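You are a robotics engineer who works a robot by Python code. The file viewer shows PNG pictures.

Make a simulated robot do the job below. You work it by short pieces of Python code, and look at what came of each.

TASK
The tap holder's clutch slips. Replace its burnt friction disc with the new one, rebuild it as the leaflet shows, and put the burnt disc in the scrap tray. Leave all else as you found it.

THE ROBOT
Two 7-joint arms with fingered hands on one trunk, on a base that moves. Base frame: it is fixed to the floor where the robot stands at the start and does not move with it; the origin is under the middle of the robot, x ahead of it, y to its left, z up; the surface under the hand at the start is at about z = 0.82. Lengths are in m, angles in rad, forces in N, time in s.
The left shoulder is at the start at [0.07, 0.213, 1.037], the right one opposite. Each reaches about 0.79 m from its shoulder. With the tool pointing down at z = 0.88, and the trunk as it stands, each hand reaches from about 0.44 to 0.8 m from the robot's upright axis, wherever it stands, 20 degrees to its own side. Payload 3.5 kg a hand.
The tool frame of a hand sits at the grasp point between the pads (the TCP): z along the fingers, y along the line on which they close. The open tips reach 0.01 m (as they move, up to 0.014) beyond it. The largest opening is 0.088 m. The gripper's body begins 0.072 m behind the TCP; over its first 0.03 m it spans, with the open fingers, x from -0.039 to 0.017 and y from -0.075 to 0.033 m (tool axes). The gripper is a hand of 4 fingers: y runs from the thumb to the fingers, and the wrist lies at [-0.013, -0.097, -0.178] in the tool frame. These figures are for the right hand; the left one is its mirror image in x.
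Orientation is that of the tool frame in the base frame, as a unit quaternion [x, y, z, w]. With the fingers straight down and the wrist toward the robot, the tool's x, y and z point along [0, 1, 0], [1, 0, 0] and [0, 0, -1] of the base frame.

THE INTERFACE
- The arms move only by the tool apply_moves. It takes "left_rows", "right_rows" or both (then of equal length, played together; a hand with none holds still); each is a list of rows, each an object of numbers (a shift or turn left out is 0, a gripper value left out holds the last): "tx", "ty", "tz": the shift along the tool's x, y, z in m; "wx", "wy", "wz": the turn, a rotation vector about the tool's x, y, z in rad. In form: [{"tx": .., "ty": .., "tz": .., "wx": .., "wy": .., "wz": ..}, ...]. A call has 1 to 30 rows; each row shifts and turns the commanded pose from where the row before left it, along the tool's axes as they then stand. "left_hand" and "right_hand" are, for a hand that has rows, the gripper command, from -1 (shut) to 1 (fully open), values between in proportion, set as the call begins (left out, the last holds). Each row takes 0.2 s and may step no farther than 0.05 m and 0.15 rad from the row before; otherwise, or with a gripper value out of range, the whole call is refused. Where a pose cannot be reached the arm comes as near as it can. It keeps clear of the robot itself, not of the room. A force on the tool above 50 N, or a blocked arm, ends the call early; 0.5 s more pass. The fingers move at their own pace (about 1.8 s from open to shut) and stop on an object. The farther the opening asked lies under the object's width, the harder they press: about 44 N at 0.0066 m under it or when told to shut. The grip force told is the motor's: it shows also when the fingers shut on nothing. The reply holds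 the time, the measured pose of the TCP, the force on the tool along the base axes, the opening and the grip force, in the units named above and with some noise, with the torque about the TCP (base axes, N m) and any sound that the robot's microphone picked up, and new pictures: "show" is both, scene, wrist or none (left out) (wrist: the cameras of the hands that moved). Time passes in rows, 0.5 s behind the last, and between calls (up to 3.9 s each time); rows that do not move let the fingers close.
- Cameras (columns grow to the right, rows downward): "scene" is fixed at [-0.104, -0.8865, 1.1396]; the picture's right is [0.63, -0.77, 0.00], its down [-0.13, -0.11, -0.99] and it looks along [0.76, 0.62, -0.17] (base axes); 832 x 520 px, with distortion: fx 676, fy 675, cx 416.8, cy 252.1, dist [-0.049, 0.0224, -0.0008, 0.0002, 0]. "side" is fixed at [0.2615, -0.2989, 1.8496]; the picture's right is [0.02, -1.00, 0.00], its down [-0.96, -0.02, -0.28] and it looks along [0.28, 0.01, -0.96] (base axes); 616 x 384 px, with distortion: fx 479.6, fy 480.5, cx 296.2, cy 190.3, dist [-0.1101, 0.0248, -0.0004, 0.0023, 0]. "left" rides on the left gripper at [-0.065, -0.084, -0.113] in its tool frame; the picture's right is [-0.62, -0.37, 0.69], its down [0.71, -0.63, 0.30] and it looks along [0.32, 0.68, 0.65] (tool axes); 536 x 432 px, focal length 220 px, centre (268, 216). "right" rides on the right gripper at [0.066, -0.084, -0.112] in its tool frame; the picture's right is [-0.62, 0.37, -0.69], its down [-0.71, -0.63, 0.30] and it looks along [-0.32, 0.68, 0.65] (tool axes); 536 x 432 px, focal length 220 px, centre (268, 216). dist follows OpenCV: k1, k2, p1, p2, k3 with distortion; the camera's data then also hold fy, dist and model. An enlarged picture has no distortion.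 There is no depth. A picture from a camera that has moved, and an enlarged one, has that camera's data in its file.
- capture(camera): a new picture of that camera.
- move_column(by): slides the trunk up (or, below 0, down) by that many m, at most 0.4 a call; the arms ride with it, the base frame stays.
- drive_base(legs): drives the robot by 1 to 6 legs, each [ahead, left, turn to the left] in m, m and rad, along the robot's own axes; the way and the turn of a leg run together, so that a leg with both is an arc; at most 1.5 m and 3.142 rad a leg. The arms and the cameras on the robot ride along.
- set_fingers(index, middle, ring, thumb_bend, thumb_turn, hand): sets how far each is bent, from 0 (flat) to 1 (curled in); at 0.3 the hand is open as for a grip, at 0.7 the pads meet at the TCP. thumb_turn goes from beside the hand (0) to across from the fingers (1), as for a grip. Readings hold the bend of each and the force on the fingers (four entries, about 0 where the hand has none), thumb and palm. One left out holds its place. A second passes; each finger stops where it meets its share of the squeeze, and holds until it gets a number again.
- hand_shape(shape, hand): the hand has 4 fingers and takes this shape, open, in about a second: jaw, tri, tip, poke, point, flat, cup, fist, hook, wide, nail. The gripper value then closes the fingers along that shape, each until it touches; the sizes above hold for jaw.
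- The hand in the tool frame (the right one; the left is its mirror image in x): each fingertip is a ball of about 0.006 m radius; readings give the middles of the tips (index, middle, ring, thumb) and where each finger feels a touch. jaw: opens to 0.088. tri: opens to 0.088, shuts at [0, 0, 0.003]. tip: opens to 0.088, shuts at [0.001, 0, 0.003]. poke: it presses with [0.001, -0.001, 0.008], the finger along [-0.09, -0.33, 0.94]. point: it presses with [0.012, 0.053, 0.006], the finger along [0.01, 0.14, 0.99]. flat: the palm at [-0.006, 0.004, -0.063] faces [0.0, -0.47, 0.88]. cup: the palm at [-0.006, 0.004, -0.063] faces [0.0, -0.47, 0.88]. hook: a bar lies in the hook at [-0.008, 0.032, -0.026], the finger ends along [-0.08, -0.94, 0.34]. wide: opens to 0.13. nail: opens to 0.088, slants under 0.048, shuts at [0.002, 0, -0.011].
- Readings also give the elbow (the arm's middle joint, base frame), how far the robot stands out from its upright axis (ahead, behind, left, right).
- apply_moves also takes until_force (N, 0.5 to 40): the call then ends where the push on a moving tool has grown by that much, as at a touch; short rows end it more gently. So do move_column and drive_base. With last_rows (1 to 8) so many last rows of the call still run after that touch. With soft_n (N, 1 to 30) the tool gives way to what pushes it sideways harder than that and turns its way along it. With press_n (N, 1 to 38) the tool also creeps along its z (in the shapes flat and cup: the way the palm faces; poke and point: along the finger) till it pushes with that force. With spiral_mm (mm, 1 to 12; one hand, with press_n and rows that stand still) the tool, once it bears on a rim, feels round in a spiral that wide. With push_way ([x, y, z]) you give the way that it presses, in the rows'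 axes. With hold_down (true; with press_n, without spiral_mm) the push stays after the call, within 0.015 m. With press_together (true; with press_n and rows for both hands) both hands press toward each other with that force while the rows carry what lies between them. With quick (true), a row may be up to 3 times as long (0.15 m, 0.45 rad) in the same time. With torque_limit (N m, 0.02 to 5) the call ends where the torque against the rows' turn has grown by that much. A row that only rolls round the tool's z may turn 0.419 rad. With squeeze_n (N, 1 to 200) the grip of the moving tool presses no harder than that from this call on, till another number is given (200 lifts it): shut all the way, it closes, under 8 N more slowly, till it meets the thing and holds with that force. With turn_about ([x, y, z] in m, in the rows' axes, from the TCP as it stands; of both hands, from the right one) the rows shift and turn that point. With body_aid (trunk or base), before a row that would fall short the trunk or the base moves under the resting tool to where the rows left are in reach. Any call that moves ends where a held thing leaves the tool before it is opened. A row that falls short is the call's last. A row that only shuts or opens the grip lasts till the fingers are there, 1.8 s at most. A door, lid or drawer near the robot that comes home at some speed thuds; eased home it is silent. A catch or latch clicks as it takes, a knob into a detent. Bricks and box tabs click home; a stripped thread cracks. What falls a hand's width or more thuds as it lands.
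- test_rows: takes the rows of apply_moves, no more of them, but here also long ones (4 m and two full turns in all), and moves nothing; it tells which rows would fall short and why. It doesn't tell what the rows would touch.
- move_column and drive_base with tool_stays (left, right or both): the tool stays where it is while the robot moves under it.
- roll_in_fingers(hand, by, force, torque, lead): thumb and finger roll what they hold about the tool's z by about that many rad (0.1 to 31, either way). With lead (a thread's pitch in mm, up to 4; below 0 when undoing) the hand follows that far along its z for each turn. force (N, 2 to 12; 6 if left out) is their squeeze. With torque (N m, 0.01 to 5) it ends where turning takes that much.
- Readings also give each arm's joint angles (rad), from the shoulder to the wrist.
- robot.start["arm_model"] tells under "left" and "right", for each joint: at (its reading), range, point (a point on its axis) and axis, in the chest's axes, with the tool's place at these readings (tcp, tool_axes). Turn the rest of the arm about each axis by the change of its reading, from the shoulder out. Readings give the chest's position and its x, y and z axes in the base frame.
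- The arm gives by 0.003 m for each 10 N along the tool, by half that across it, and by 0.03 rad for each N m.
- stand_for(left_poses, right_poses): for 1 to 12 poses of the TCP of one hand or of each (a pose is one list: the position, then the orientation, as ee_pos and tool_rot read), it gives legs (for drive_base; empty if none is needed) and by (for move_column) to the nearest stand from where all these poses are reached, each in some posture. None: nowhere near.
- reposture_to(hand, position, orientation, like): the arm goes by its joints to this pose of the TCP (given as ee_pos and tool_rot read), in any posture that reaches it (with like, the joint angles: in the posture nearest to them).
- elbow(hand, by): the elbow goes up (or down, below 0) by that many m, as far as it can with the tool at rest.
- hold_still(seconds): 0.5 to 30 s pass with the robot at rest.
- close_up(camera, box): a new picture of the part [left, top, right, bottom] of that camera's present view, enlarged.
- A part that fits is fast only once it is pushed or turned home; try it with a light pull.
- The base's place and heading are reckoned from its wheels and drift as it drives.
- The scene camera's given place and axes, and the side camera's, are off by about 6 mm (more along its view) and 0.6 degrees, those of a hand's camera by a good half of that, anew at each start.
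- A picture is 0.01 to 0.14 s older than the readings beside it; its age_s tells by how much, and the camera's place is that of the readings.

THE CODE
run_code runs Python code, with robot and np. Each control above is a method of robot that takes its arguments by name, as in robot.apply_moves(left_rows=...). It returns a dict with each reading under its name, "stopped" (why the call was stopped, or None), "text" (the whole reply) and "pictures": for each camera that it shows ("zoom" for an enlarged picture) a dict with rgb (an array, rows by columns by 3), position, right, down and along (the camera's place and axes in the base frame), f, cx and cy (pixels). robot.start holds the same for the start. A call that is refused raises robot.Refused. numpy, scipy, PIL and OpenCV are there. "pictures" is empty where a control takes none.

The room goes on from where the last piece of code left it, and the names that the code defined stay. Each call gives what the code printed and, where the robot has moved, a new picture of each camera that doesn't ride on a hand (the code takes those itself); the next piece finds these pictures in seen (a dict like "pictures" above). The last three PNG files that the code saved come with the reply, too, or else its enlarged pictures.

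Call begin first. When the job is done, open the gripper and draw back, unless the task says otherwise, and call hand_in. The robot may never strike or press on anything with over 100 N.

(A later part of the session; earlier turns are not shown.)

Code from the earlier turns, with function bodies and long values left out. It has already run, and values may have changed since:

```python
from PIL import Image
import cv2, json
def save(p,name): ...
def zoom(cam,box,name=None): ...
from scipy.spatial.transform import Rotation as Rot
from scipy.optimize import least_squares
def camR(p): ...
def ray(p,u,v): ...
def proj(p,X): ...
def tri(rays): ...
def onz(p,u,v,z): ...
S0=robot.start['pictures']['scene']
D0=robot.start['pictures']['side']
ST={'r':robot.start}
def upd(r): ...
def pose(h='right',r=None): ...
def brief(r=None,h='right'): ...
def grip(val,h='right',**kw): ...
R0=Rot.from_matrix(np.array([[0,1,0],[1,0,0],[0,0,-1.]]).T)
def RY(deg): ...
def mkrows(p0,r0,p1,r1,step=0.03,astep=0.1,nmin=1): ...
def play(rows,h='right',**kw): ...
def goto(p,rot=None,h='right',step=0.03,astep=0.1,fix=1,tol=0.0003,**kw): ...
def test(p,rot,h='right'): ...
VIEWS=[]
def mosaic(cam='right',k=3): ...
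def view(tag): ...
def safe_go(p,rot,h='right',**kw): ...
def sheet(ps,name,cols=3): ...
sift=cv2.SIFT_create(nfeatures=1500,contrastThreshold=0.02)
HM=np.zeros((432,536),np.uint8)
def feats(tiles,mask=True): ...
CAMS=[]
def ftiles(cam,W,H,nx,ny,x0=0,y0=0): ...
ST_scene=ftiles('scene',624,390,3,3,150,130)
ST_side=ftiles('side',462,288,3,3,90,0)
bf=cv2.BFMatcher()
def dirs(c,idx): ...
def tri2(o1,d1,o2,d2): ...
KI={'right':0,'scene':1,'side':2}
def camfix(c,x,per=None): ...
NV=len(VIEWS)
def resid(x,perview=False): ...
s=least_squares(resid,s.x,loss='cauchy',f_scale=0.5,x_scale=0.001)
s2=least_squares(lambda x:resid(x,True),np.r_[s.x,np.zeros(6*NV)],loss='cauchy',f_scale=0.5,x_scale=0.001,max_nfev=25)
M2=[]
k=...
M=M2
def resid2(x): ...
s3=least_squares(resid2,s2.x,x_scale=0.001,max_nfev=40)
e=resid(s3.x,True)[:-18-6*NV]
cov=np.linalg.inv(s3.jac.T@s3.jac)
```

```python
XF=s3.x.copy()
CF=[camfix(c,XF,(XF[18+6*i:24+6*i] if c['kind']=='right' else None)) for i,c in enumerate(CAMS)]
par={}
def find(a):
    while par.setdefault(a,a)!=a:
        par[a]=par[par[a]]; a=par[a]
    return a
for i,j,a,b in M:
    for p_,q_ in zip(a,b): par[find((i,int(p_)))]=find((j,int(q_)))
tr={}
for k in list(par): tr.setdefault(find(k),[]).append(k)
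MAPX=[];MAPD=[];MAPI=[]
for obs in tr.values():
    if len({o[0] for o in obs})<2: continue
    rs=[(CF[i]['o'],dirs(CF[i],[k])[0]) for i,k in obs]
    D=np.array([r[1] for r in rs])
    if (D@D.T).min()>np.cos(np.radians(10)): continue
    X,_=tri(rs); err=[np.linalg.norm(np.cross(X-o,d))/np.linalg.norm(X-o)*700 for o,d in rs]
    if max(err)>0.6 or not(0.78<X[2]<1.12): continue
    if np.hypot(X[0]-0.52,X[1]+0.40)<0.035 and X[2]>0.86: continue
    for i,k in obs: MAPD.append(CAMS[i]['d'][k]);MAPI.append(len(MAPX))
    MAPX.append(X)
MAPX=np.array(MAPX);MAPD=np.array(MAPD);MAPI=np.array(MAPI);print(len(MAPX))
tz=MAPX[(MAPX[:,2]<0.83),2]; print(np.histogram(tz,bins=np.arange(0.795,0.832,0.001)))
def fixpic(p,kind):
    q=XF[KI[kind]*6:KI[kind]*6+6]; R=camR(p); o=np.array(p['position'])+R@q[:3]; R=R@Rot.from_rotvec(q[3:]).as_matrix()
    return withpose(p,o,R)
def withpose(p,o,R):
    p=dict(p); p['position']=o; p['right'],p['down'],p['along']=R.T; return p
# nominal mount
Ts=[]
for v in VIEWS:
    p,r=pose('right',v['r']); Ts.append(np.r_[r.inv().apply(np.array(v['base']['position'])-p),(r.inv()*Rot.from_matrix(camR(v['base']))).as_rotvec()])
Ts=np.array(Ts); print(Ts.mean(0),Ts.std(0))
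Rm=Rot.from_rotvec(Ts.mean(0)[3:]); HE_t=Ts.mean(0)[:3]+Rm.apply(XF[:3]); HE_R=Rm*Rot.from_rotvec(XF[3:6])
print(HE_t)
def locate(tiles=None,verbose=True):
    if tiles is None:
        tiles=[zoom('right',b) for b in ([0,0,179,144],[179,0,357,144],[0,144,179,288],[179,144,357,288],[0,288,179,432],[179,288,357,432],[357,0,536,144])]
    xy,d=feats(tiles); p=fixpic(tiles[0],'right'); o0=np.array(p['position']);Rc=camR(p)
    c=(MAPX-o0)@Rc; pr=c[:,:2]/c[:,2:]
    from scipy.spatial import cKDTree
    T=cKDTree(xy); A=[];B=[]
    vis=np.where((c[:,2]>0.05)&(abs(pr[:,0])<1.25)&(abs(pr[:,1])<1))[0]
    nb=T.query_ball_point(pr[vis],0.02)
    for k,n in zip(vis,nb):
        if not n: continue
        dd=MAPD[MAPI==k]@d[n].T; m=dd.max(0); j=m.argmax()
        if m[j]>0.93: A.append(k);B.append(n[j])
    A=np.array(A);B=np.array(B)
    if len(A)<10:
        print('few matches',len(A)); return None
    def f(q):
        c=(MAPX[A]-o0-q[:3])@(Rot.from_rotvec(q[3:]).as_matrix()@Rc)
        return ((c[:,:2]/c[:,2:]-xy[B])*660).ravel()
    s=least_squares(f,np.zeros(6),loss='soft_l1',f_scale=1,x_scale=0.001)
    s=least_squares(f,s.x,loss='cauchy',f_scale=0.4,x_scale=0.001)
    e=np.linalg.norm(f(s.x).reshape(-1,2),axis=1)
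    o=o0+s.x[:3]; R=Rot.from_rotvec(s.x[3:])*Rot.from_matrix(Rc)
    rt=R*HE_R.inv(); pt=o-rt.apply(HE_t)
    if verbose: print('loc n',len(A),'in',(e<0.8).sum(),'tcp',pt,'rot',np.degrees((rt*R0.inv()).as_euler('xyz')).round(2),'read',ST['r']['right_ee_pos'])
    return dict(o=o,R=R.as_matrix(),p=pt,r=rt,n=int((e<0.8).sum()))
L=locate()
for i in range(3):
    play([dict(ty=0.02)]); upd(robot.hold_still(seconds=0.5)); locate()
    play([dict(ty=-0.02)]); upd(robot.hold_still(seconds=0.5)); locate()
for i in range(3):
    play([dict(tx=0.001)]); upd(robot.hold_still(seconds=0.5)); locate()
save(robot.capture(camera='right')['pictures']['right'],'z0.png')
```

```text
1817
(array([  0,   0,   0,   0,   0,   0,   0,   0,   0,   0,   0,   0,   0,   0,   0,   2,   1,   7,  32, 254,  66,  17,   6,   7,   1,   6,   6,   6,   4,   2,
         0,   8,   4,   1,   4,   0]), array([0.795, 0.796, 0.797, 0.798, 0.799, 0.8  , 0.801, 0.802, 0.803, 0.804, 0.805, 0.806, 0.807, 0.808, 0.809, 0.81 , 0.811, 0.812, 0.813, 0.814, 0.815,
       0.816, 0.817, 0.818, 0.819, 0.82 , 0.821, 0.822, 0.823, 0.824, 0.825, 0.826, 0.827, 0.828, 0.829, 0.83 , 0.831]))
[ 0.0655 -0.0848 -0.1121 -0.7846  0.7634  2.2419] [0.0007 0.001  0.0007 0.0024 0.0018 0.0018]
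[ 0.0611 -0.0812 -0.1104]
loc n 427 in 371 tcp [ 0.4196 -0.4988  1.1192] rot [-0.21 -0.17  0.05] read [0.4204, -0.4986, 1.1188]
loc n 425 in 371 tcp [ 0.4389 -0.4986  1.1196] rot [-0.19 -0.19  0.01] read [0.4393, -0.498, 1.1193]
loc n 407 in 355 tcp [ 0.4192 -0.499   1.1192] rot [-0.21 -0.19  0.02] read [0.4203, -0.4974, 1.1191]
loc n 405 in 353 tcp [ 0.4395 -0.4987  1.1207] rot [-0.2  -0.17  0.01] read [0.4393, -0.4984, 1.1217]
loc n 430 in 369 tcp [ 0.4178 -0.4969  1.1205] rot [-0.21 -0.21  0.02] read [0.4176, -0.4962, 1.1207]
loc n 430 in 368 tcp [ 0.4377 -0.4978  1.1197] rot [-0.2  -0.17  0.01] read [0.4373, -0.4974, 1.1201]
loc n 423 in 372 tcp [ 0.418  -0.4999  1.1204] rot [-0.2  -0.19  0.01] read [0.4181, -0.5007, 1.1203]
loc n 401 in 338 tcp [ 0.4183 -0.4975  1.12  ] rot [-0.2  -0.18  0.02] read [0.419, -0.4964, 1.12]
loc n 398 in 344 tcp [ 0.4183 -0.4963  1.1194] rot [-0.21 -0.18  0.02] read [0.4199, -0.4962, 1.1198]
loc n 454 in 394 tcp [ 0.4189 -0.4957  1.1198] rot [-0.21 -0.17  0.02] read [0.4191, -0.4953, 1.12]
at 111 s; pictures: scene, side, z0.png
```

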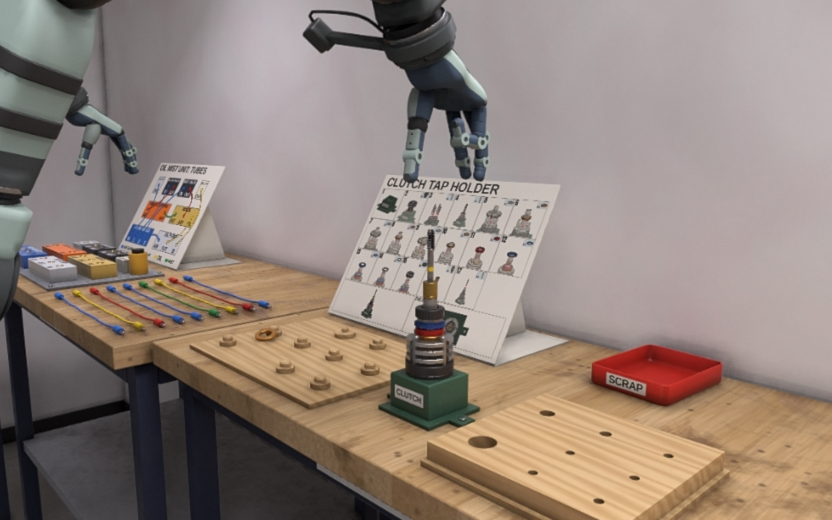

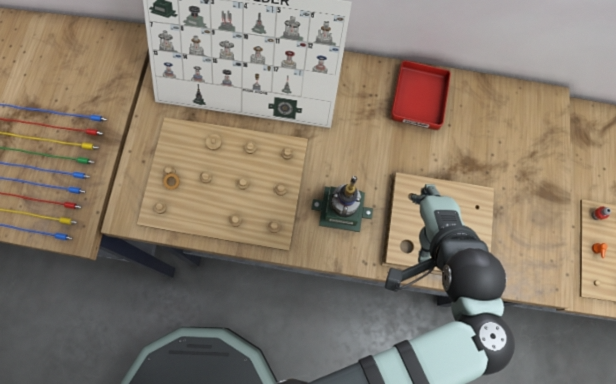

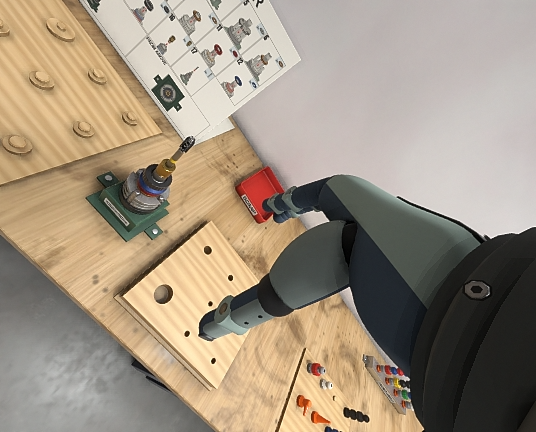

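```python
for i,v in enumerate(VIEWS):
    v['ft']=[withpose(t,CF[i]['o'],CF[i]['R']) for t in v['tiles']]
def zat(cam,X,half,L=None):
    """enlarged picture round point X (half = half width in m), with corrected pose"""
    if cam=='scene': b=fixpic(S0,'scene')
    elif cam=='side': b=fixpic(D0,'side')
    else:
        b=robot.capture(camera=cam)['pictures'][cam]
        b=withpose(b,L['o'],L['R']) if L else (fixpic(b,cam) if cam in KI else b)
    uv=proj(b,X)[0]; dep=(np.array(X)-b['position'])@camR(b)[:,2]
    H,W=b['rgb'].shape[:2]; hw=max(half*b['f']/dep,W/14); hh=hw*H/W
    u=np.clip(uv[0],hw,W-hw); v=np.clip(uv[1],hh,H-hh)
    p=zoom(cam,[int(round(u-hw)),int(round(v-hh)),int(round(u+hw)),int(round(v+hh))])
    return withpose(p,np.array(b['position']),camR(b))
def circ(c,r,n=90,ax=None):
    a=np.linspace(0,2*np.pi,n); P=np.c_[r*np.cos(a),r*np.sin(a),0*a]
    if ax is not None: P=ax.apply(P)
    return np.array(c)+P
def draw(p,curves=(),pts=(),scale=1,col=(0,255,0),img=None):
    im=np.ascontiguousarray(p['rgb']).copy() if img is None else img
    if scale!=1 and img is None: im=cv2.resize(im,None,fx=scale,fy=scale,interpolation=cv2.INTER_CUBIC)
    for c in curves:
        for q in proj(p,c)*scale-0.5:
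            if abs(q).max()<5000: cv2.circle(im,(int(round(q[0]*8)),int(round(q[1]*8))),6,col,-1,cv2.LINE_AA,3)
    for x in pts:
        q=proj(p,x)[0]*scale-0.5; cv2.drawMarker(im,(int(round(q[0])),int(round(q[1]))),(255,0,255),cv2.MARKER_CROSS,12,1)
    return im
def sv(im,name): Image.fromarray(np.asarray(im).astype(np.uint8)).save(name)
def resample(pics,Pts):
    out=np.zeros(Pts.shape[:2]+(3,),np.uint8)
    for p in pics:
        uv=proj(p,Pts.reshape(-1,3)).reshape(Pts.shape[:2]+(2,)).astype(np.float32)-0.5
        H,W=p['rgb'].shape[:2]; ok=(uv[...,0]>-1)&(uv[...,0]<W)&(uv[...,1]>-1)&(uv[...,1]<H)&((Pts-p['position'])@camR(p)[:,2]>0)
        if ok.any(): out[ok]=cv2.remap(np.asarray(p['rgb']),uv[...,0],uv[...,1],cv2.INTER_CUBIC,borderMode=cv2.BORDER_REPLICATE)[ok]
    return out
def elev(pics,c,z0,z1,half,res=0.0001,grid=0.005):
    """resample on the vertical plane through c that faces the camera"""
    o=np.array(pics[0]['position']); d=np.r_[np.array(c[:2])-o[:2],0]; d/=np.linalg.norm(d); rt=np.cross(d,[0,0,1])
    s=np.arange(-half,half+1e-9,res); z=np.arange(z1,z0-1e-9,-res)
    Pts=np.r_[c[:2],0]+s[None,:,None]*rt+z[:,None,None]*np.array([0,0,1.])
    im=resample(pics,Pts)
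    for zz in np.arange(np.ceil(z0/grid)*grid,z1,grid):
        y=int(round((z1-zz)/res)); cv2.line(im,(0,y),(25,y),(0,255,0),1); cv2.line(im,(im.shape[1]-25,y),(im.shape[1],y),(0,255,0),1); cv2.putText(im,f'{zz*1000:.0f}',(0,y-2),0,0.4,(0,0,255),1)
    for ss in np.arange(-np.floor(half/grid)*grid,half,grid):
        x=int(round((ss+half)/res)); cv2.line(im,(x,0),(x,12 if abs(ss)>1e-6 else 30),(0,255,0),1); cv2.line(im,(x,im.shape[0]-(12 if abs(ss)>1e-6 else 30)),(x,im.shape[0]),(0,255,0),1)
    return im
def ortho(pics,c,half,res=0.0001,grid=0.005):
    """top view at height c[2]; up = +x, left = +y"""
    s=np.arange(-half,half+1e-9,res)
    Pts=np.array(c)+(-s)[:,None,None]*np.array([1.,0,0])+(-s)[None,:,None]*np.array([0,1.,0])
    im=resample(pics,Pts); n=im.shape[0]
    for ss in np.arange(-np.floor(half/grid)*grid,half,grid):
        x=int(round((ss+half)/res)); l=8 if abs(ss)>1e-6 else 22
        for a,b in (((x,0),(x,l)),((x,n-l),(x,n)),((0,x),(l,x)),((n-l,x),(n,x))): cv2.line(im,a,b,(0,255,0),1)
    cv2.drawMarker(im,(n//2,n//2),(255,0,255),cv2.MARKER_CROSS,10,1)
    return im
AX=np.array([0.523,-0.400])
SC=[zat('scene',[*AX,z],0.06) for z in (0.86,0.91,0.96,1.01)]
sv(elev(SC,AX,0.85,0.96,0.04),'z0.png'); sv(elev(SC,AX,0.94,1.05,0.04),'z1.png')
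sheet([ortho(VIEWS[i]['ft'],[*AX,0.97],0.025) for i in (1,2,3)]+[ortho([zat('side',[*AX,0.97],0.06)],[*AX,0.97],0.025)],'z2.png',2)
```

```text
at 111 s; pictures: z0.png, z1.png, z2.png
```

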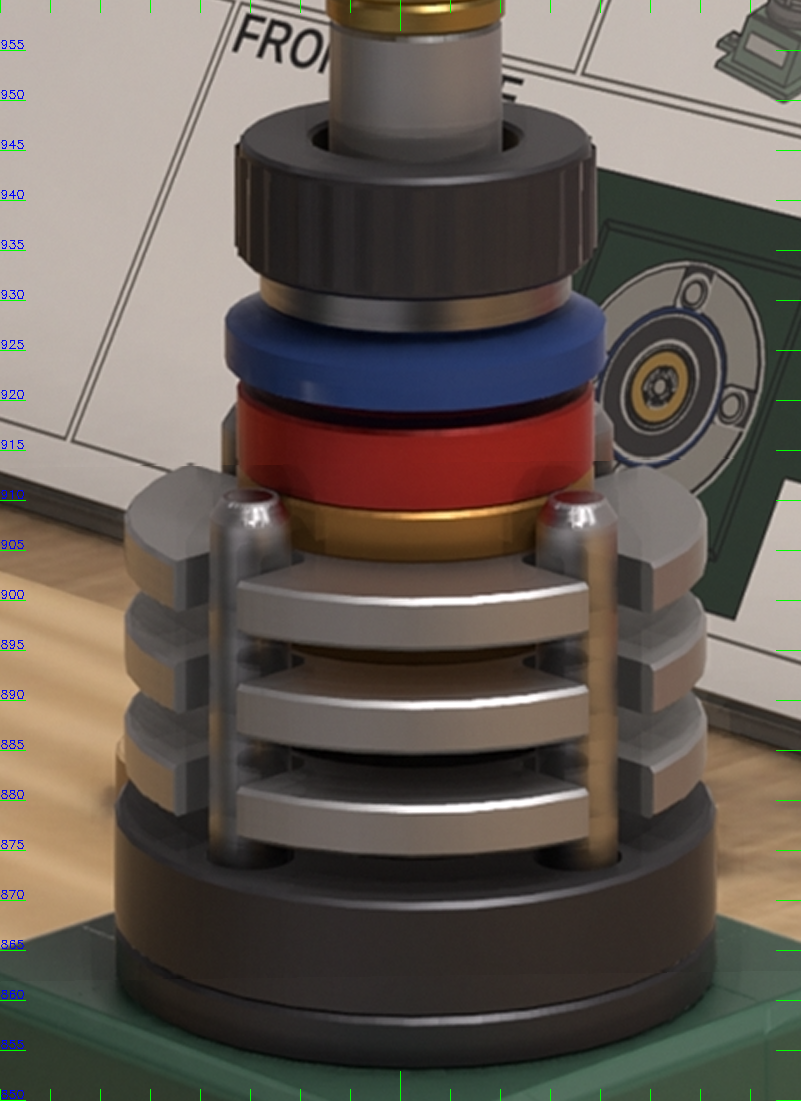

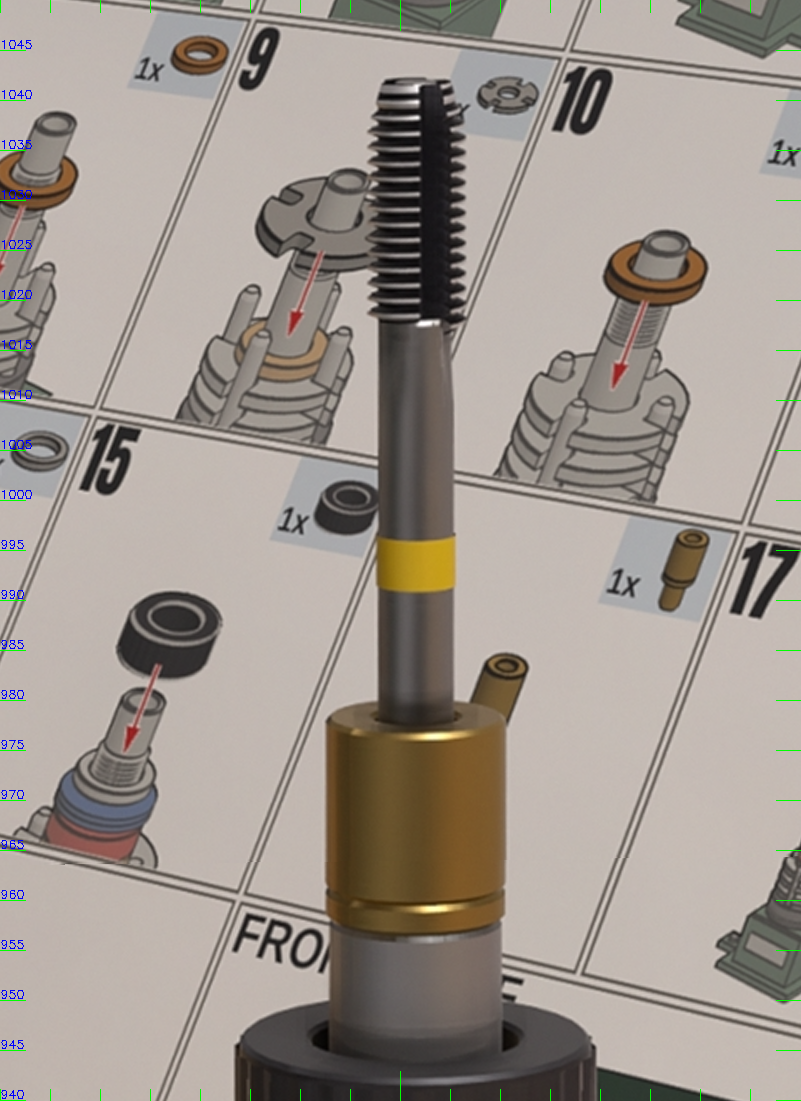

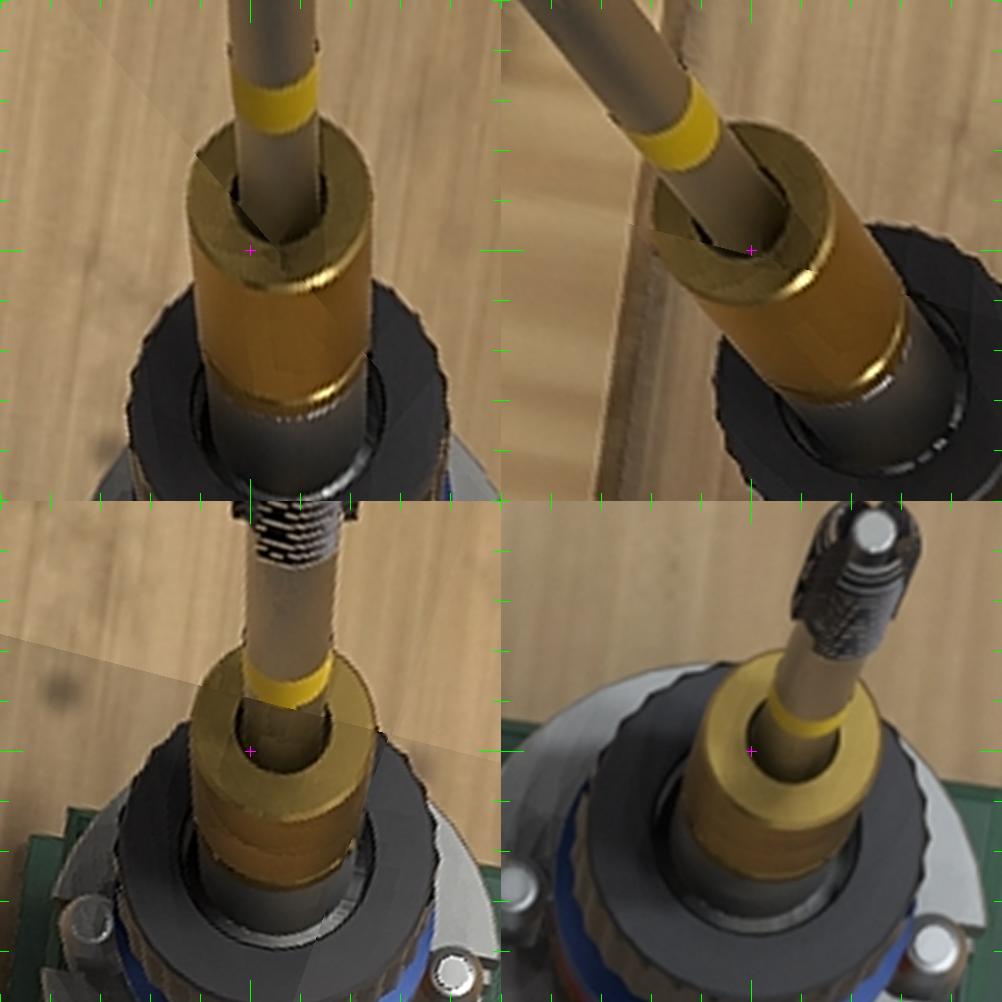

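```python
def rayto(o,X): d=np.array(X)-o; return np.array(o),d/np.linalg.norm(d)
SIDE=fixpic(D0,'side'); SCN=fixpic(S0,'scene')
rs=[rayto(CF[1]['o'],[0.5278,-0.403,0.97]),rayto(CF[2]['o'],[0.5269,-0.3992,0.97]),rayto(CF[3]['o'],[0.5253,-0.4033,0.97]),rayto(SIDE['position'],[0.5246,-0.4042,0.97])]
print(tri(rs))
d=np.r_[AX-SCN['position'][:2],0];d/=np.linalg.norm(d);rt=np.cross(d,[0,0,1])
rs.append(rayto(SCN['position'],np.r_[AX,0.9782]+0.0016*rt)); X,e=tri(rs); print(X,e)
AX=X[:2].copy()
pegpx=[(213,143),(249,147),(287,153),(167,171),(206,177),(243,183),(281,188),(160,207),(235,220),(275,226)]
PEG0=[onz(SIDE,u,v,0.832) for u,v in pegpx]
sheet([ortho([zat('side',p,0.04)],p,0.02) for p in PEG0],'z0.png',4)
sheet([elev([zat('scene',p,0.04)],p,0.815,0.85,0.02) for p in PEG0],'z1.png',4)
print(np.array(PEG0))
```

```text
(array([ 0.5219, -0.4031,  0.9784]), [0.0002, 0.0002, 0.0002, 0.0002])
[ 0.5217 -0.4031  0.9787] [0.0002, 0.0001, 0.0001, 0.0003, 0.0001]
[[ 0.6646 -0.1091  0.832 ]
 [ 0.6567 -0.1916  0.832 ]
 [ 0.6444 -0.278   0.832 ]
 [ 0.5954 -0.01    0.832 ]
 [ 0.5834 -0.0994  0.832 ]
 [ 0.5715 -0.1827  0.832 ]
 [ 0.5621 -0.2671  0.832 ]
 [ 0.5122 -0.0026  0.832 ]
 [ 0.4877 -0.1698  0.832 ]
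 [ 0.4767 -0.2569  0.832 ]]
at 111 s; pictures: z0.png, z1.png
```

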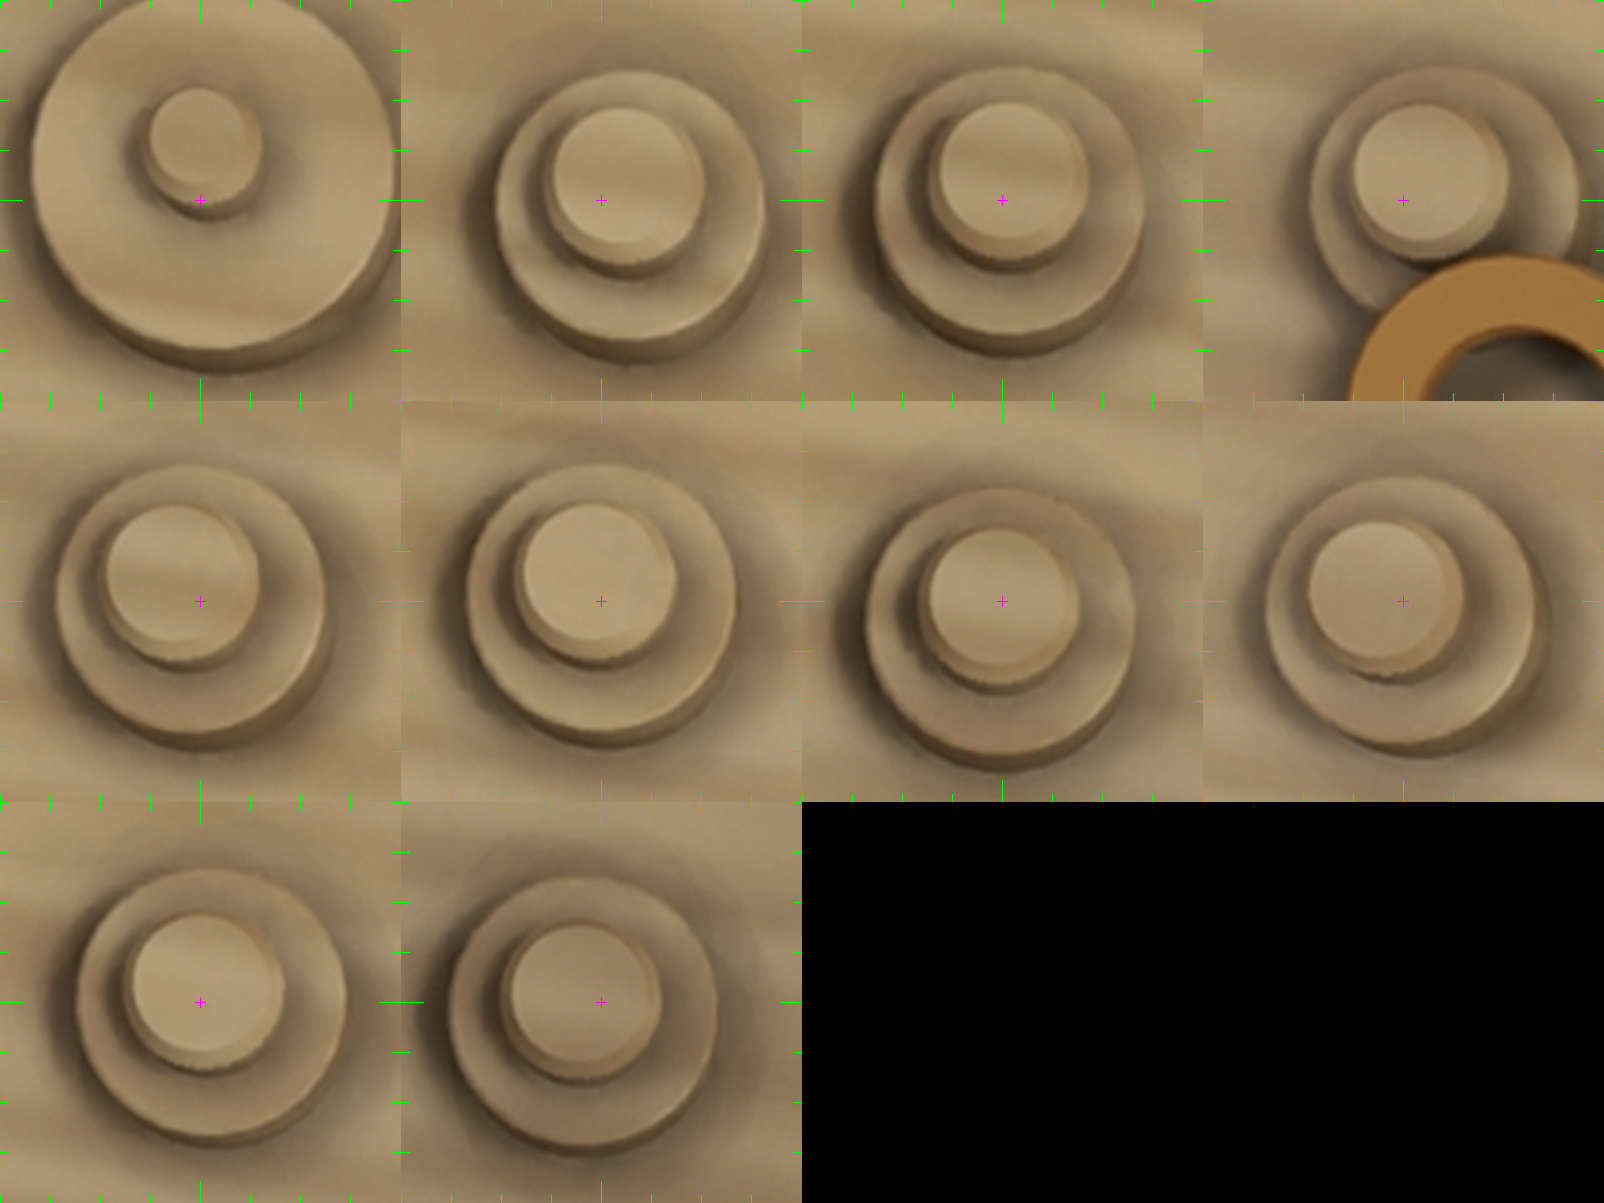

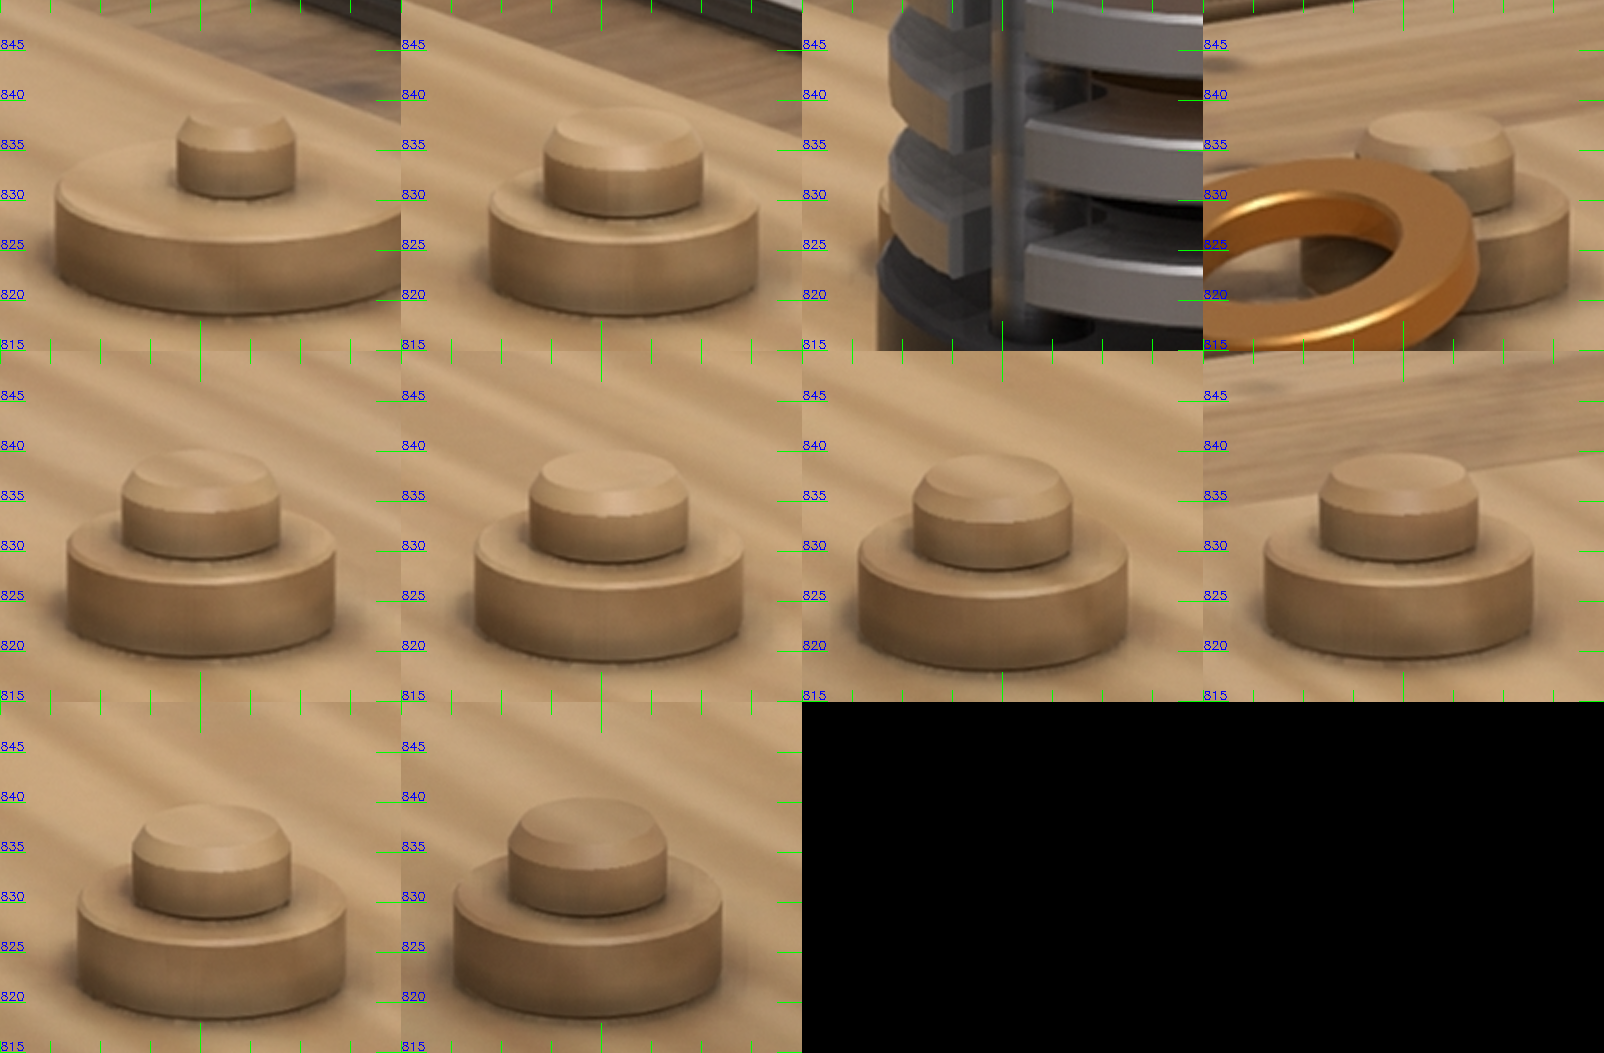

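```python
def toz(o,X,z): X=np.array(X,float); return o+(X-o)*(z-o[2])/(X[2]-o[2])
off=[(3.2,-1.2),(-.5,-3),(0,-.7),(.2,-4.2),(.3,1),(.4,0),(-1.9,.2),(-.8,.3),(.1,-1.1),(-.8,1.8)]
PEG=np.array([toz(SIDE['position'],p+np.r_[o,0]/1000,0.8305) for p,o in zip(PEG0,off)]); print(PEG)
hpx=[(412,197),(446,202),(478,207),(444,231),(476,237),(406,246),(441,259),(474,264)]
H0=[onz(SIDE,u,v,0.843) for u,v in hpx]; print(np.array(H0))
goto([0.50,-0.28,1.10],RY(0))
sheet([ortho([zat('side',p,0.04)],p,0.015) for p in H0]+[ortho([zat('scene',p,0.04)],p,0.015) for p in H0],'z0.png',4)
SC=[zat('scene',[*AX,z],0.06) for z in (0.88,0.93)]
sv(elev(SC,AX,0.865,0.965,0.035),'z1.png')
sheet([draw(t,[circ(p,0.0135,40) for p in PEG]+[circ(p+[0,0,0.007],0.0068,30) for p in PEG]) for t in (VIEWS[5]['ft'][1],VIEWS[5]['ft'][4],VIEWS[5]['ft'][3],VIEWS[9]['ft'][0],VIEWS[9]['ft'][3],VIEWS[9]['ft'][6])],'z2.png')
```

```text
[[ 0.6684 -0.11    0.8305]
 [ 0.6568 -0.1945  0.8305]
 [ 0.6449 -0.2786  0.8305]
 [ 0.5961 -0.0138  0.8305]
 [ 0.5842 -0.0981  0.8305]
 [ 0.5724 -0.1826  0.8305]
 [ 0.5607 -0.2669  0.8305]
 [ 0.5118 -0.0019  0.8305]
 [ 0.4881 -0.1707  0.8305]
 [ 0.4762 -0.255   0.8305]]
[[ 0.5456 -0.5532  0.843 ]
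 [ 0.536  -0.628   0.843 ]
 [ 0.5263 -0.6988  0.843 ]
 [ 0.4716 -0.6196  0.843 ]
 [ 0.4597 -0.6891  0.843 ]
 [ 0.4376 -0.5359  0.843 ]
 [ 0.4112 -0.6098  0.843 ]
 [ 0.4016 -0.6805  0.843 ]]
at 115 s; pictures: scene, side, z0.png, z1.png, z2.png
```

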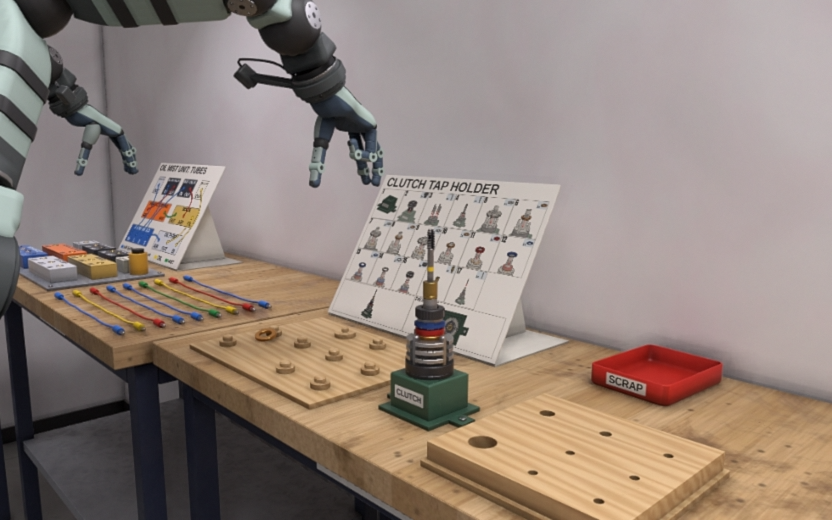

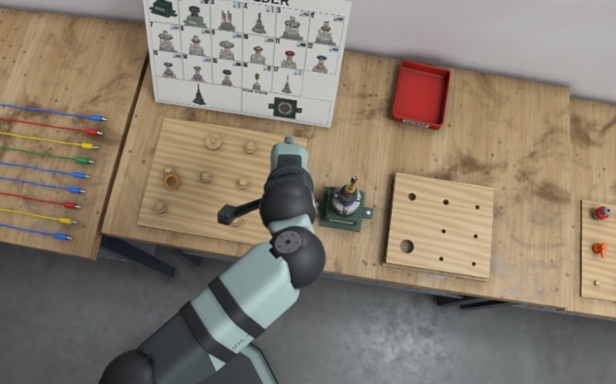

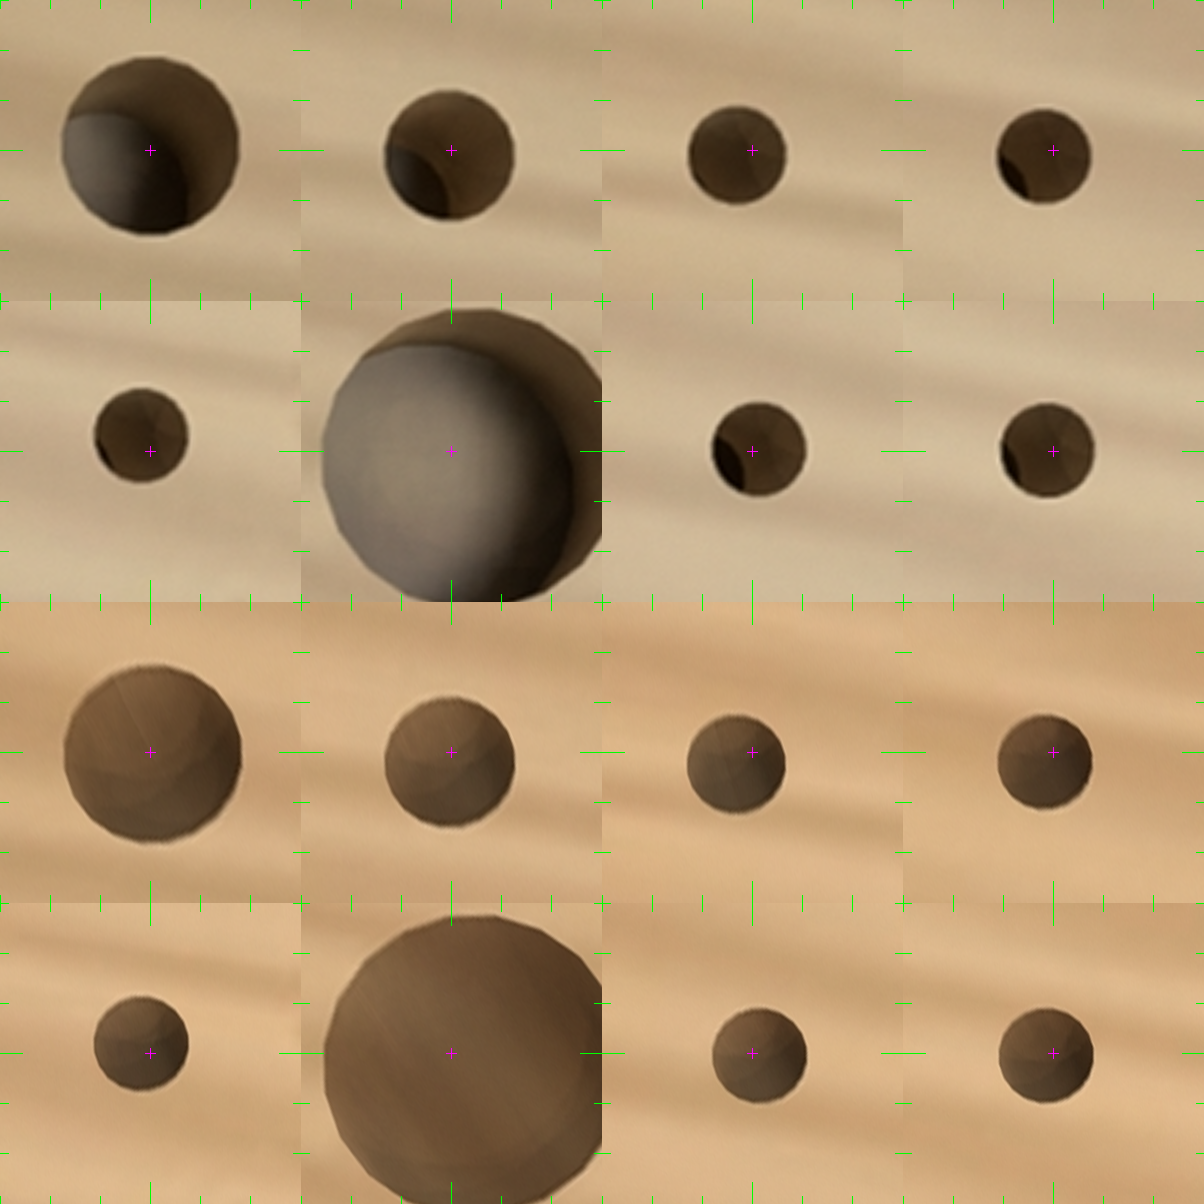

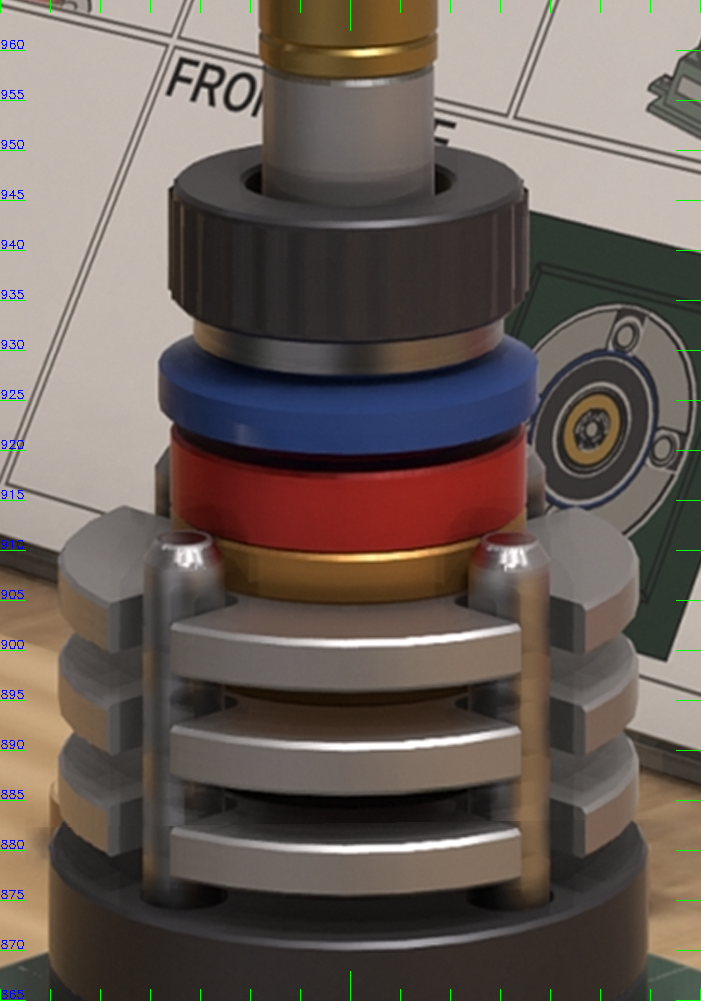

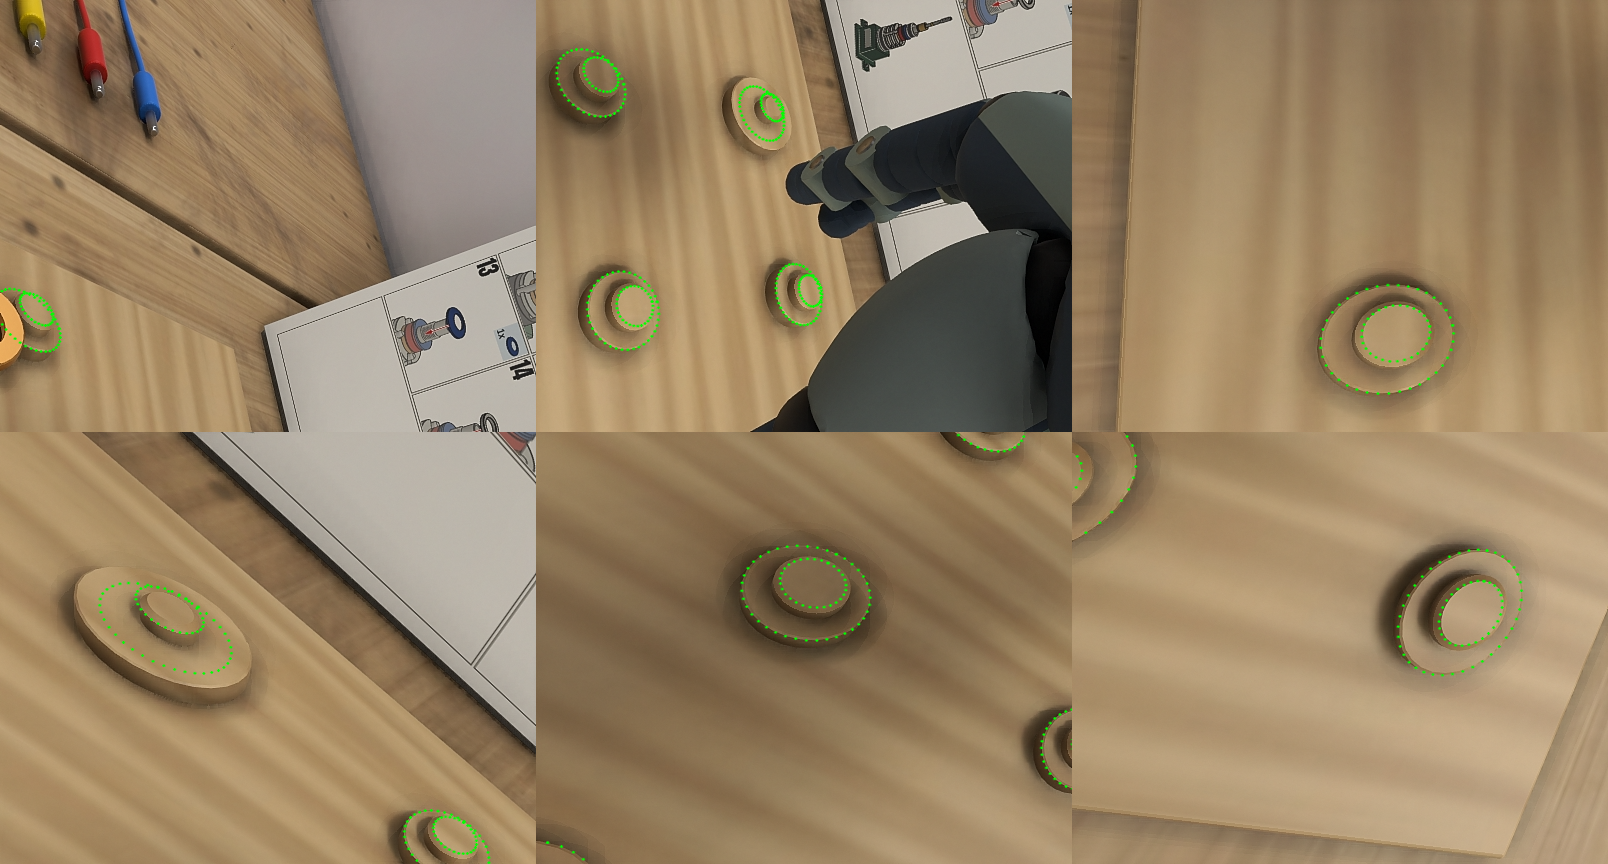

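```python
HOLE=np.array([h+np.r_[o,-0.2]/1000 for h,o in zip(H0,[(0.2,0),(-.7,.1),(-.7,1.5),(-.7,.9),(1.4,.9),(0,-2),(.1,-.7),(.0,.6)])])
def gv(gap): return gap/0.044-1
for p,y in [([*AX,0.98],-53),([*AX,1.0],-53),([*AX,1.05],-30),([*HOLE[2][:2],0.88],-40),([*HOLE[2][:2],0.93],-30),([*HOLE[1][:2],0.85],-30)]:
    print(p,y,test(p,RY(y)).split('\n')[0])
grip(gv(0.036))
goto([0.50,-0.30,1.0],RY(-20),fix=0)
r=safe_go([0.50,-0.31,0.93],RY(-53)); brief(); print(ST['r']['right_joint angles'])
upd(robot.hold_still(seconds=0.5))
L=locate()
def tips(L,r=None):
    r=r or ST['r']; return L['p']+L['r'].apply(np.array(r['right_fingertips']))
def sphere(p,c,rad=0.006,n=30):
    d=np.array(c)-p['position']; d/=np.linalg.norm(d); a=np.cross(d,[0.1,0.2,1]);a/=np.linalg.norm(a);b=np.cross(d,a)
    t=np.linspace(0,2*np.pi,n); return c+rad*(np.cos(t)[:,None]*a+np.sin(t)[:,None]*b)
def showtips(p,L,extra=()): return draw(p,[sphere(p,c) for c in tips(L)]+list(extra),[L['p']])
sv(showtips(zat('scene',L['p']+[0,0,0.02],0.08),L),'z0.png')
sv(cv2.resize(showtips(zat('right',L['p'],0.045,L),L),None,fx=1.5,fy=1.5),'z1.png')
print(ST['r']['right_fingertips'])
```

```text
[np.float64(0.5217023074226442), np.float64(-0.40314811634008363), 0.98] -53 every row is in reach
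[np.float64(0.5217023074226442), np.float64(-0.40314811634008363), 1.0] -53 every row is in reach
[np.float64(0.5217023074226442), np.float64(-0.40314811634008363), 1.05] -30 every row is in reach
[np.float64(0.5256365830893042), np.float64(-0.6972981308429526), 0.88] -40 every row is in reach
[np.float64(0.5256365830893042), np.float64(-0.6972981308429526), 0.93] -30 every row is in reach
[np.float64(0.5353315607730734), np.float64(-0.6278534749618039), 0.85] -30 every row is in reach
t=120.5 stop=None pos=[ 0.4986 -0.3118  0.9309] F=[0.2, -0.1, -0.3] T=[-0.01, 0.0, 0.01] gap=0.0357 gf=0.1 ff=[0.0, 0.1, 0.1, 0.0, 0.1, 0.0]
[2.73, -0.209, -0.182, 2.004, 0.237, -0.318, 0.771]
loc n 82 in 44 tcp [ 0.4995 -0.3093  0.9299] rot [ -0.04  -0.03 -52.9 ] read [0.4986, -0.3117, 0.9305]
[[0.0065, 0.0234, 0.0036], [-0.0082, 0.0242, 0.0032], [-0.0213, -0.0056, -0.0459], [-0.0004, -0.0248, 0.0017]]
at 121 s; pictures: scene, side, z0.png, z1.png
```

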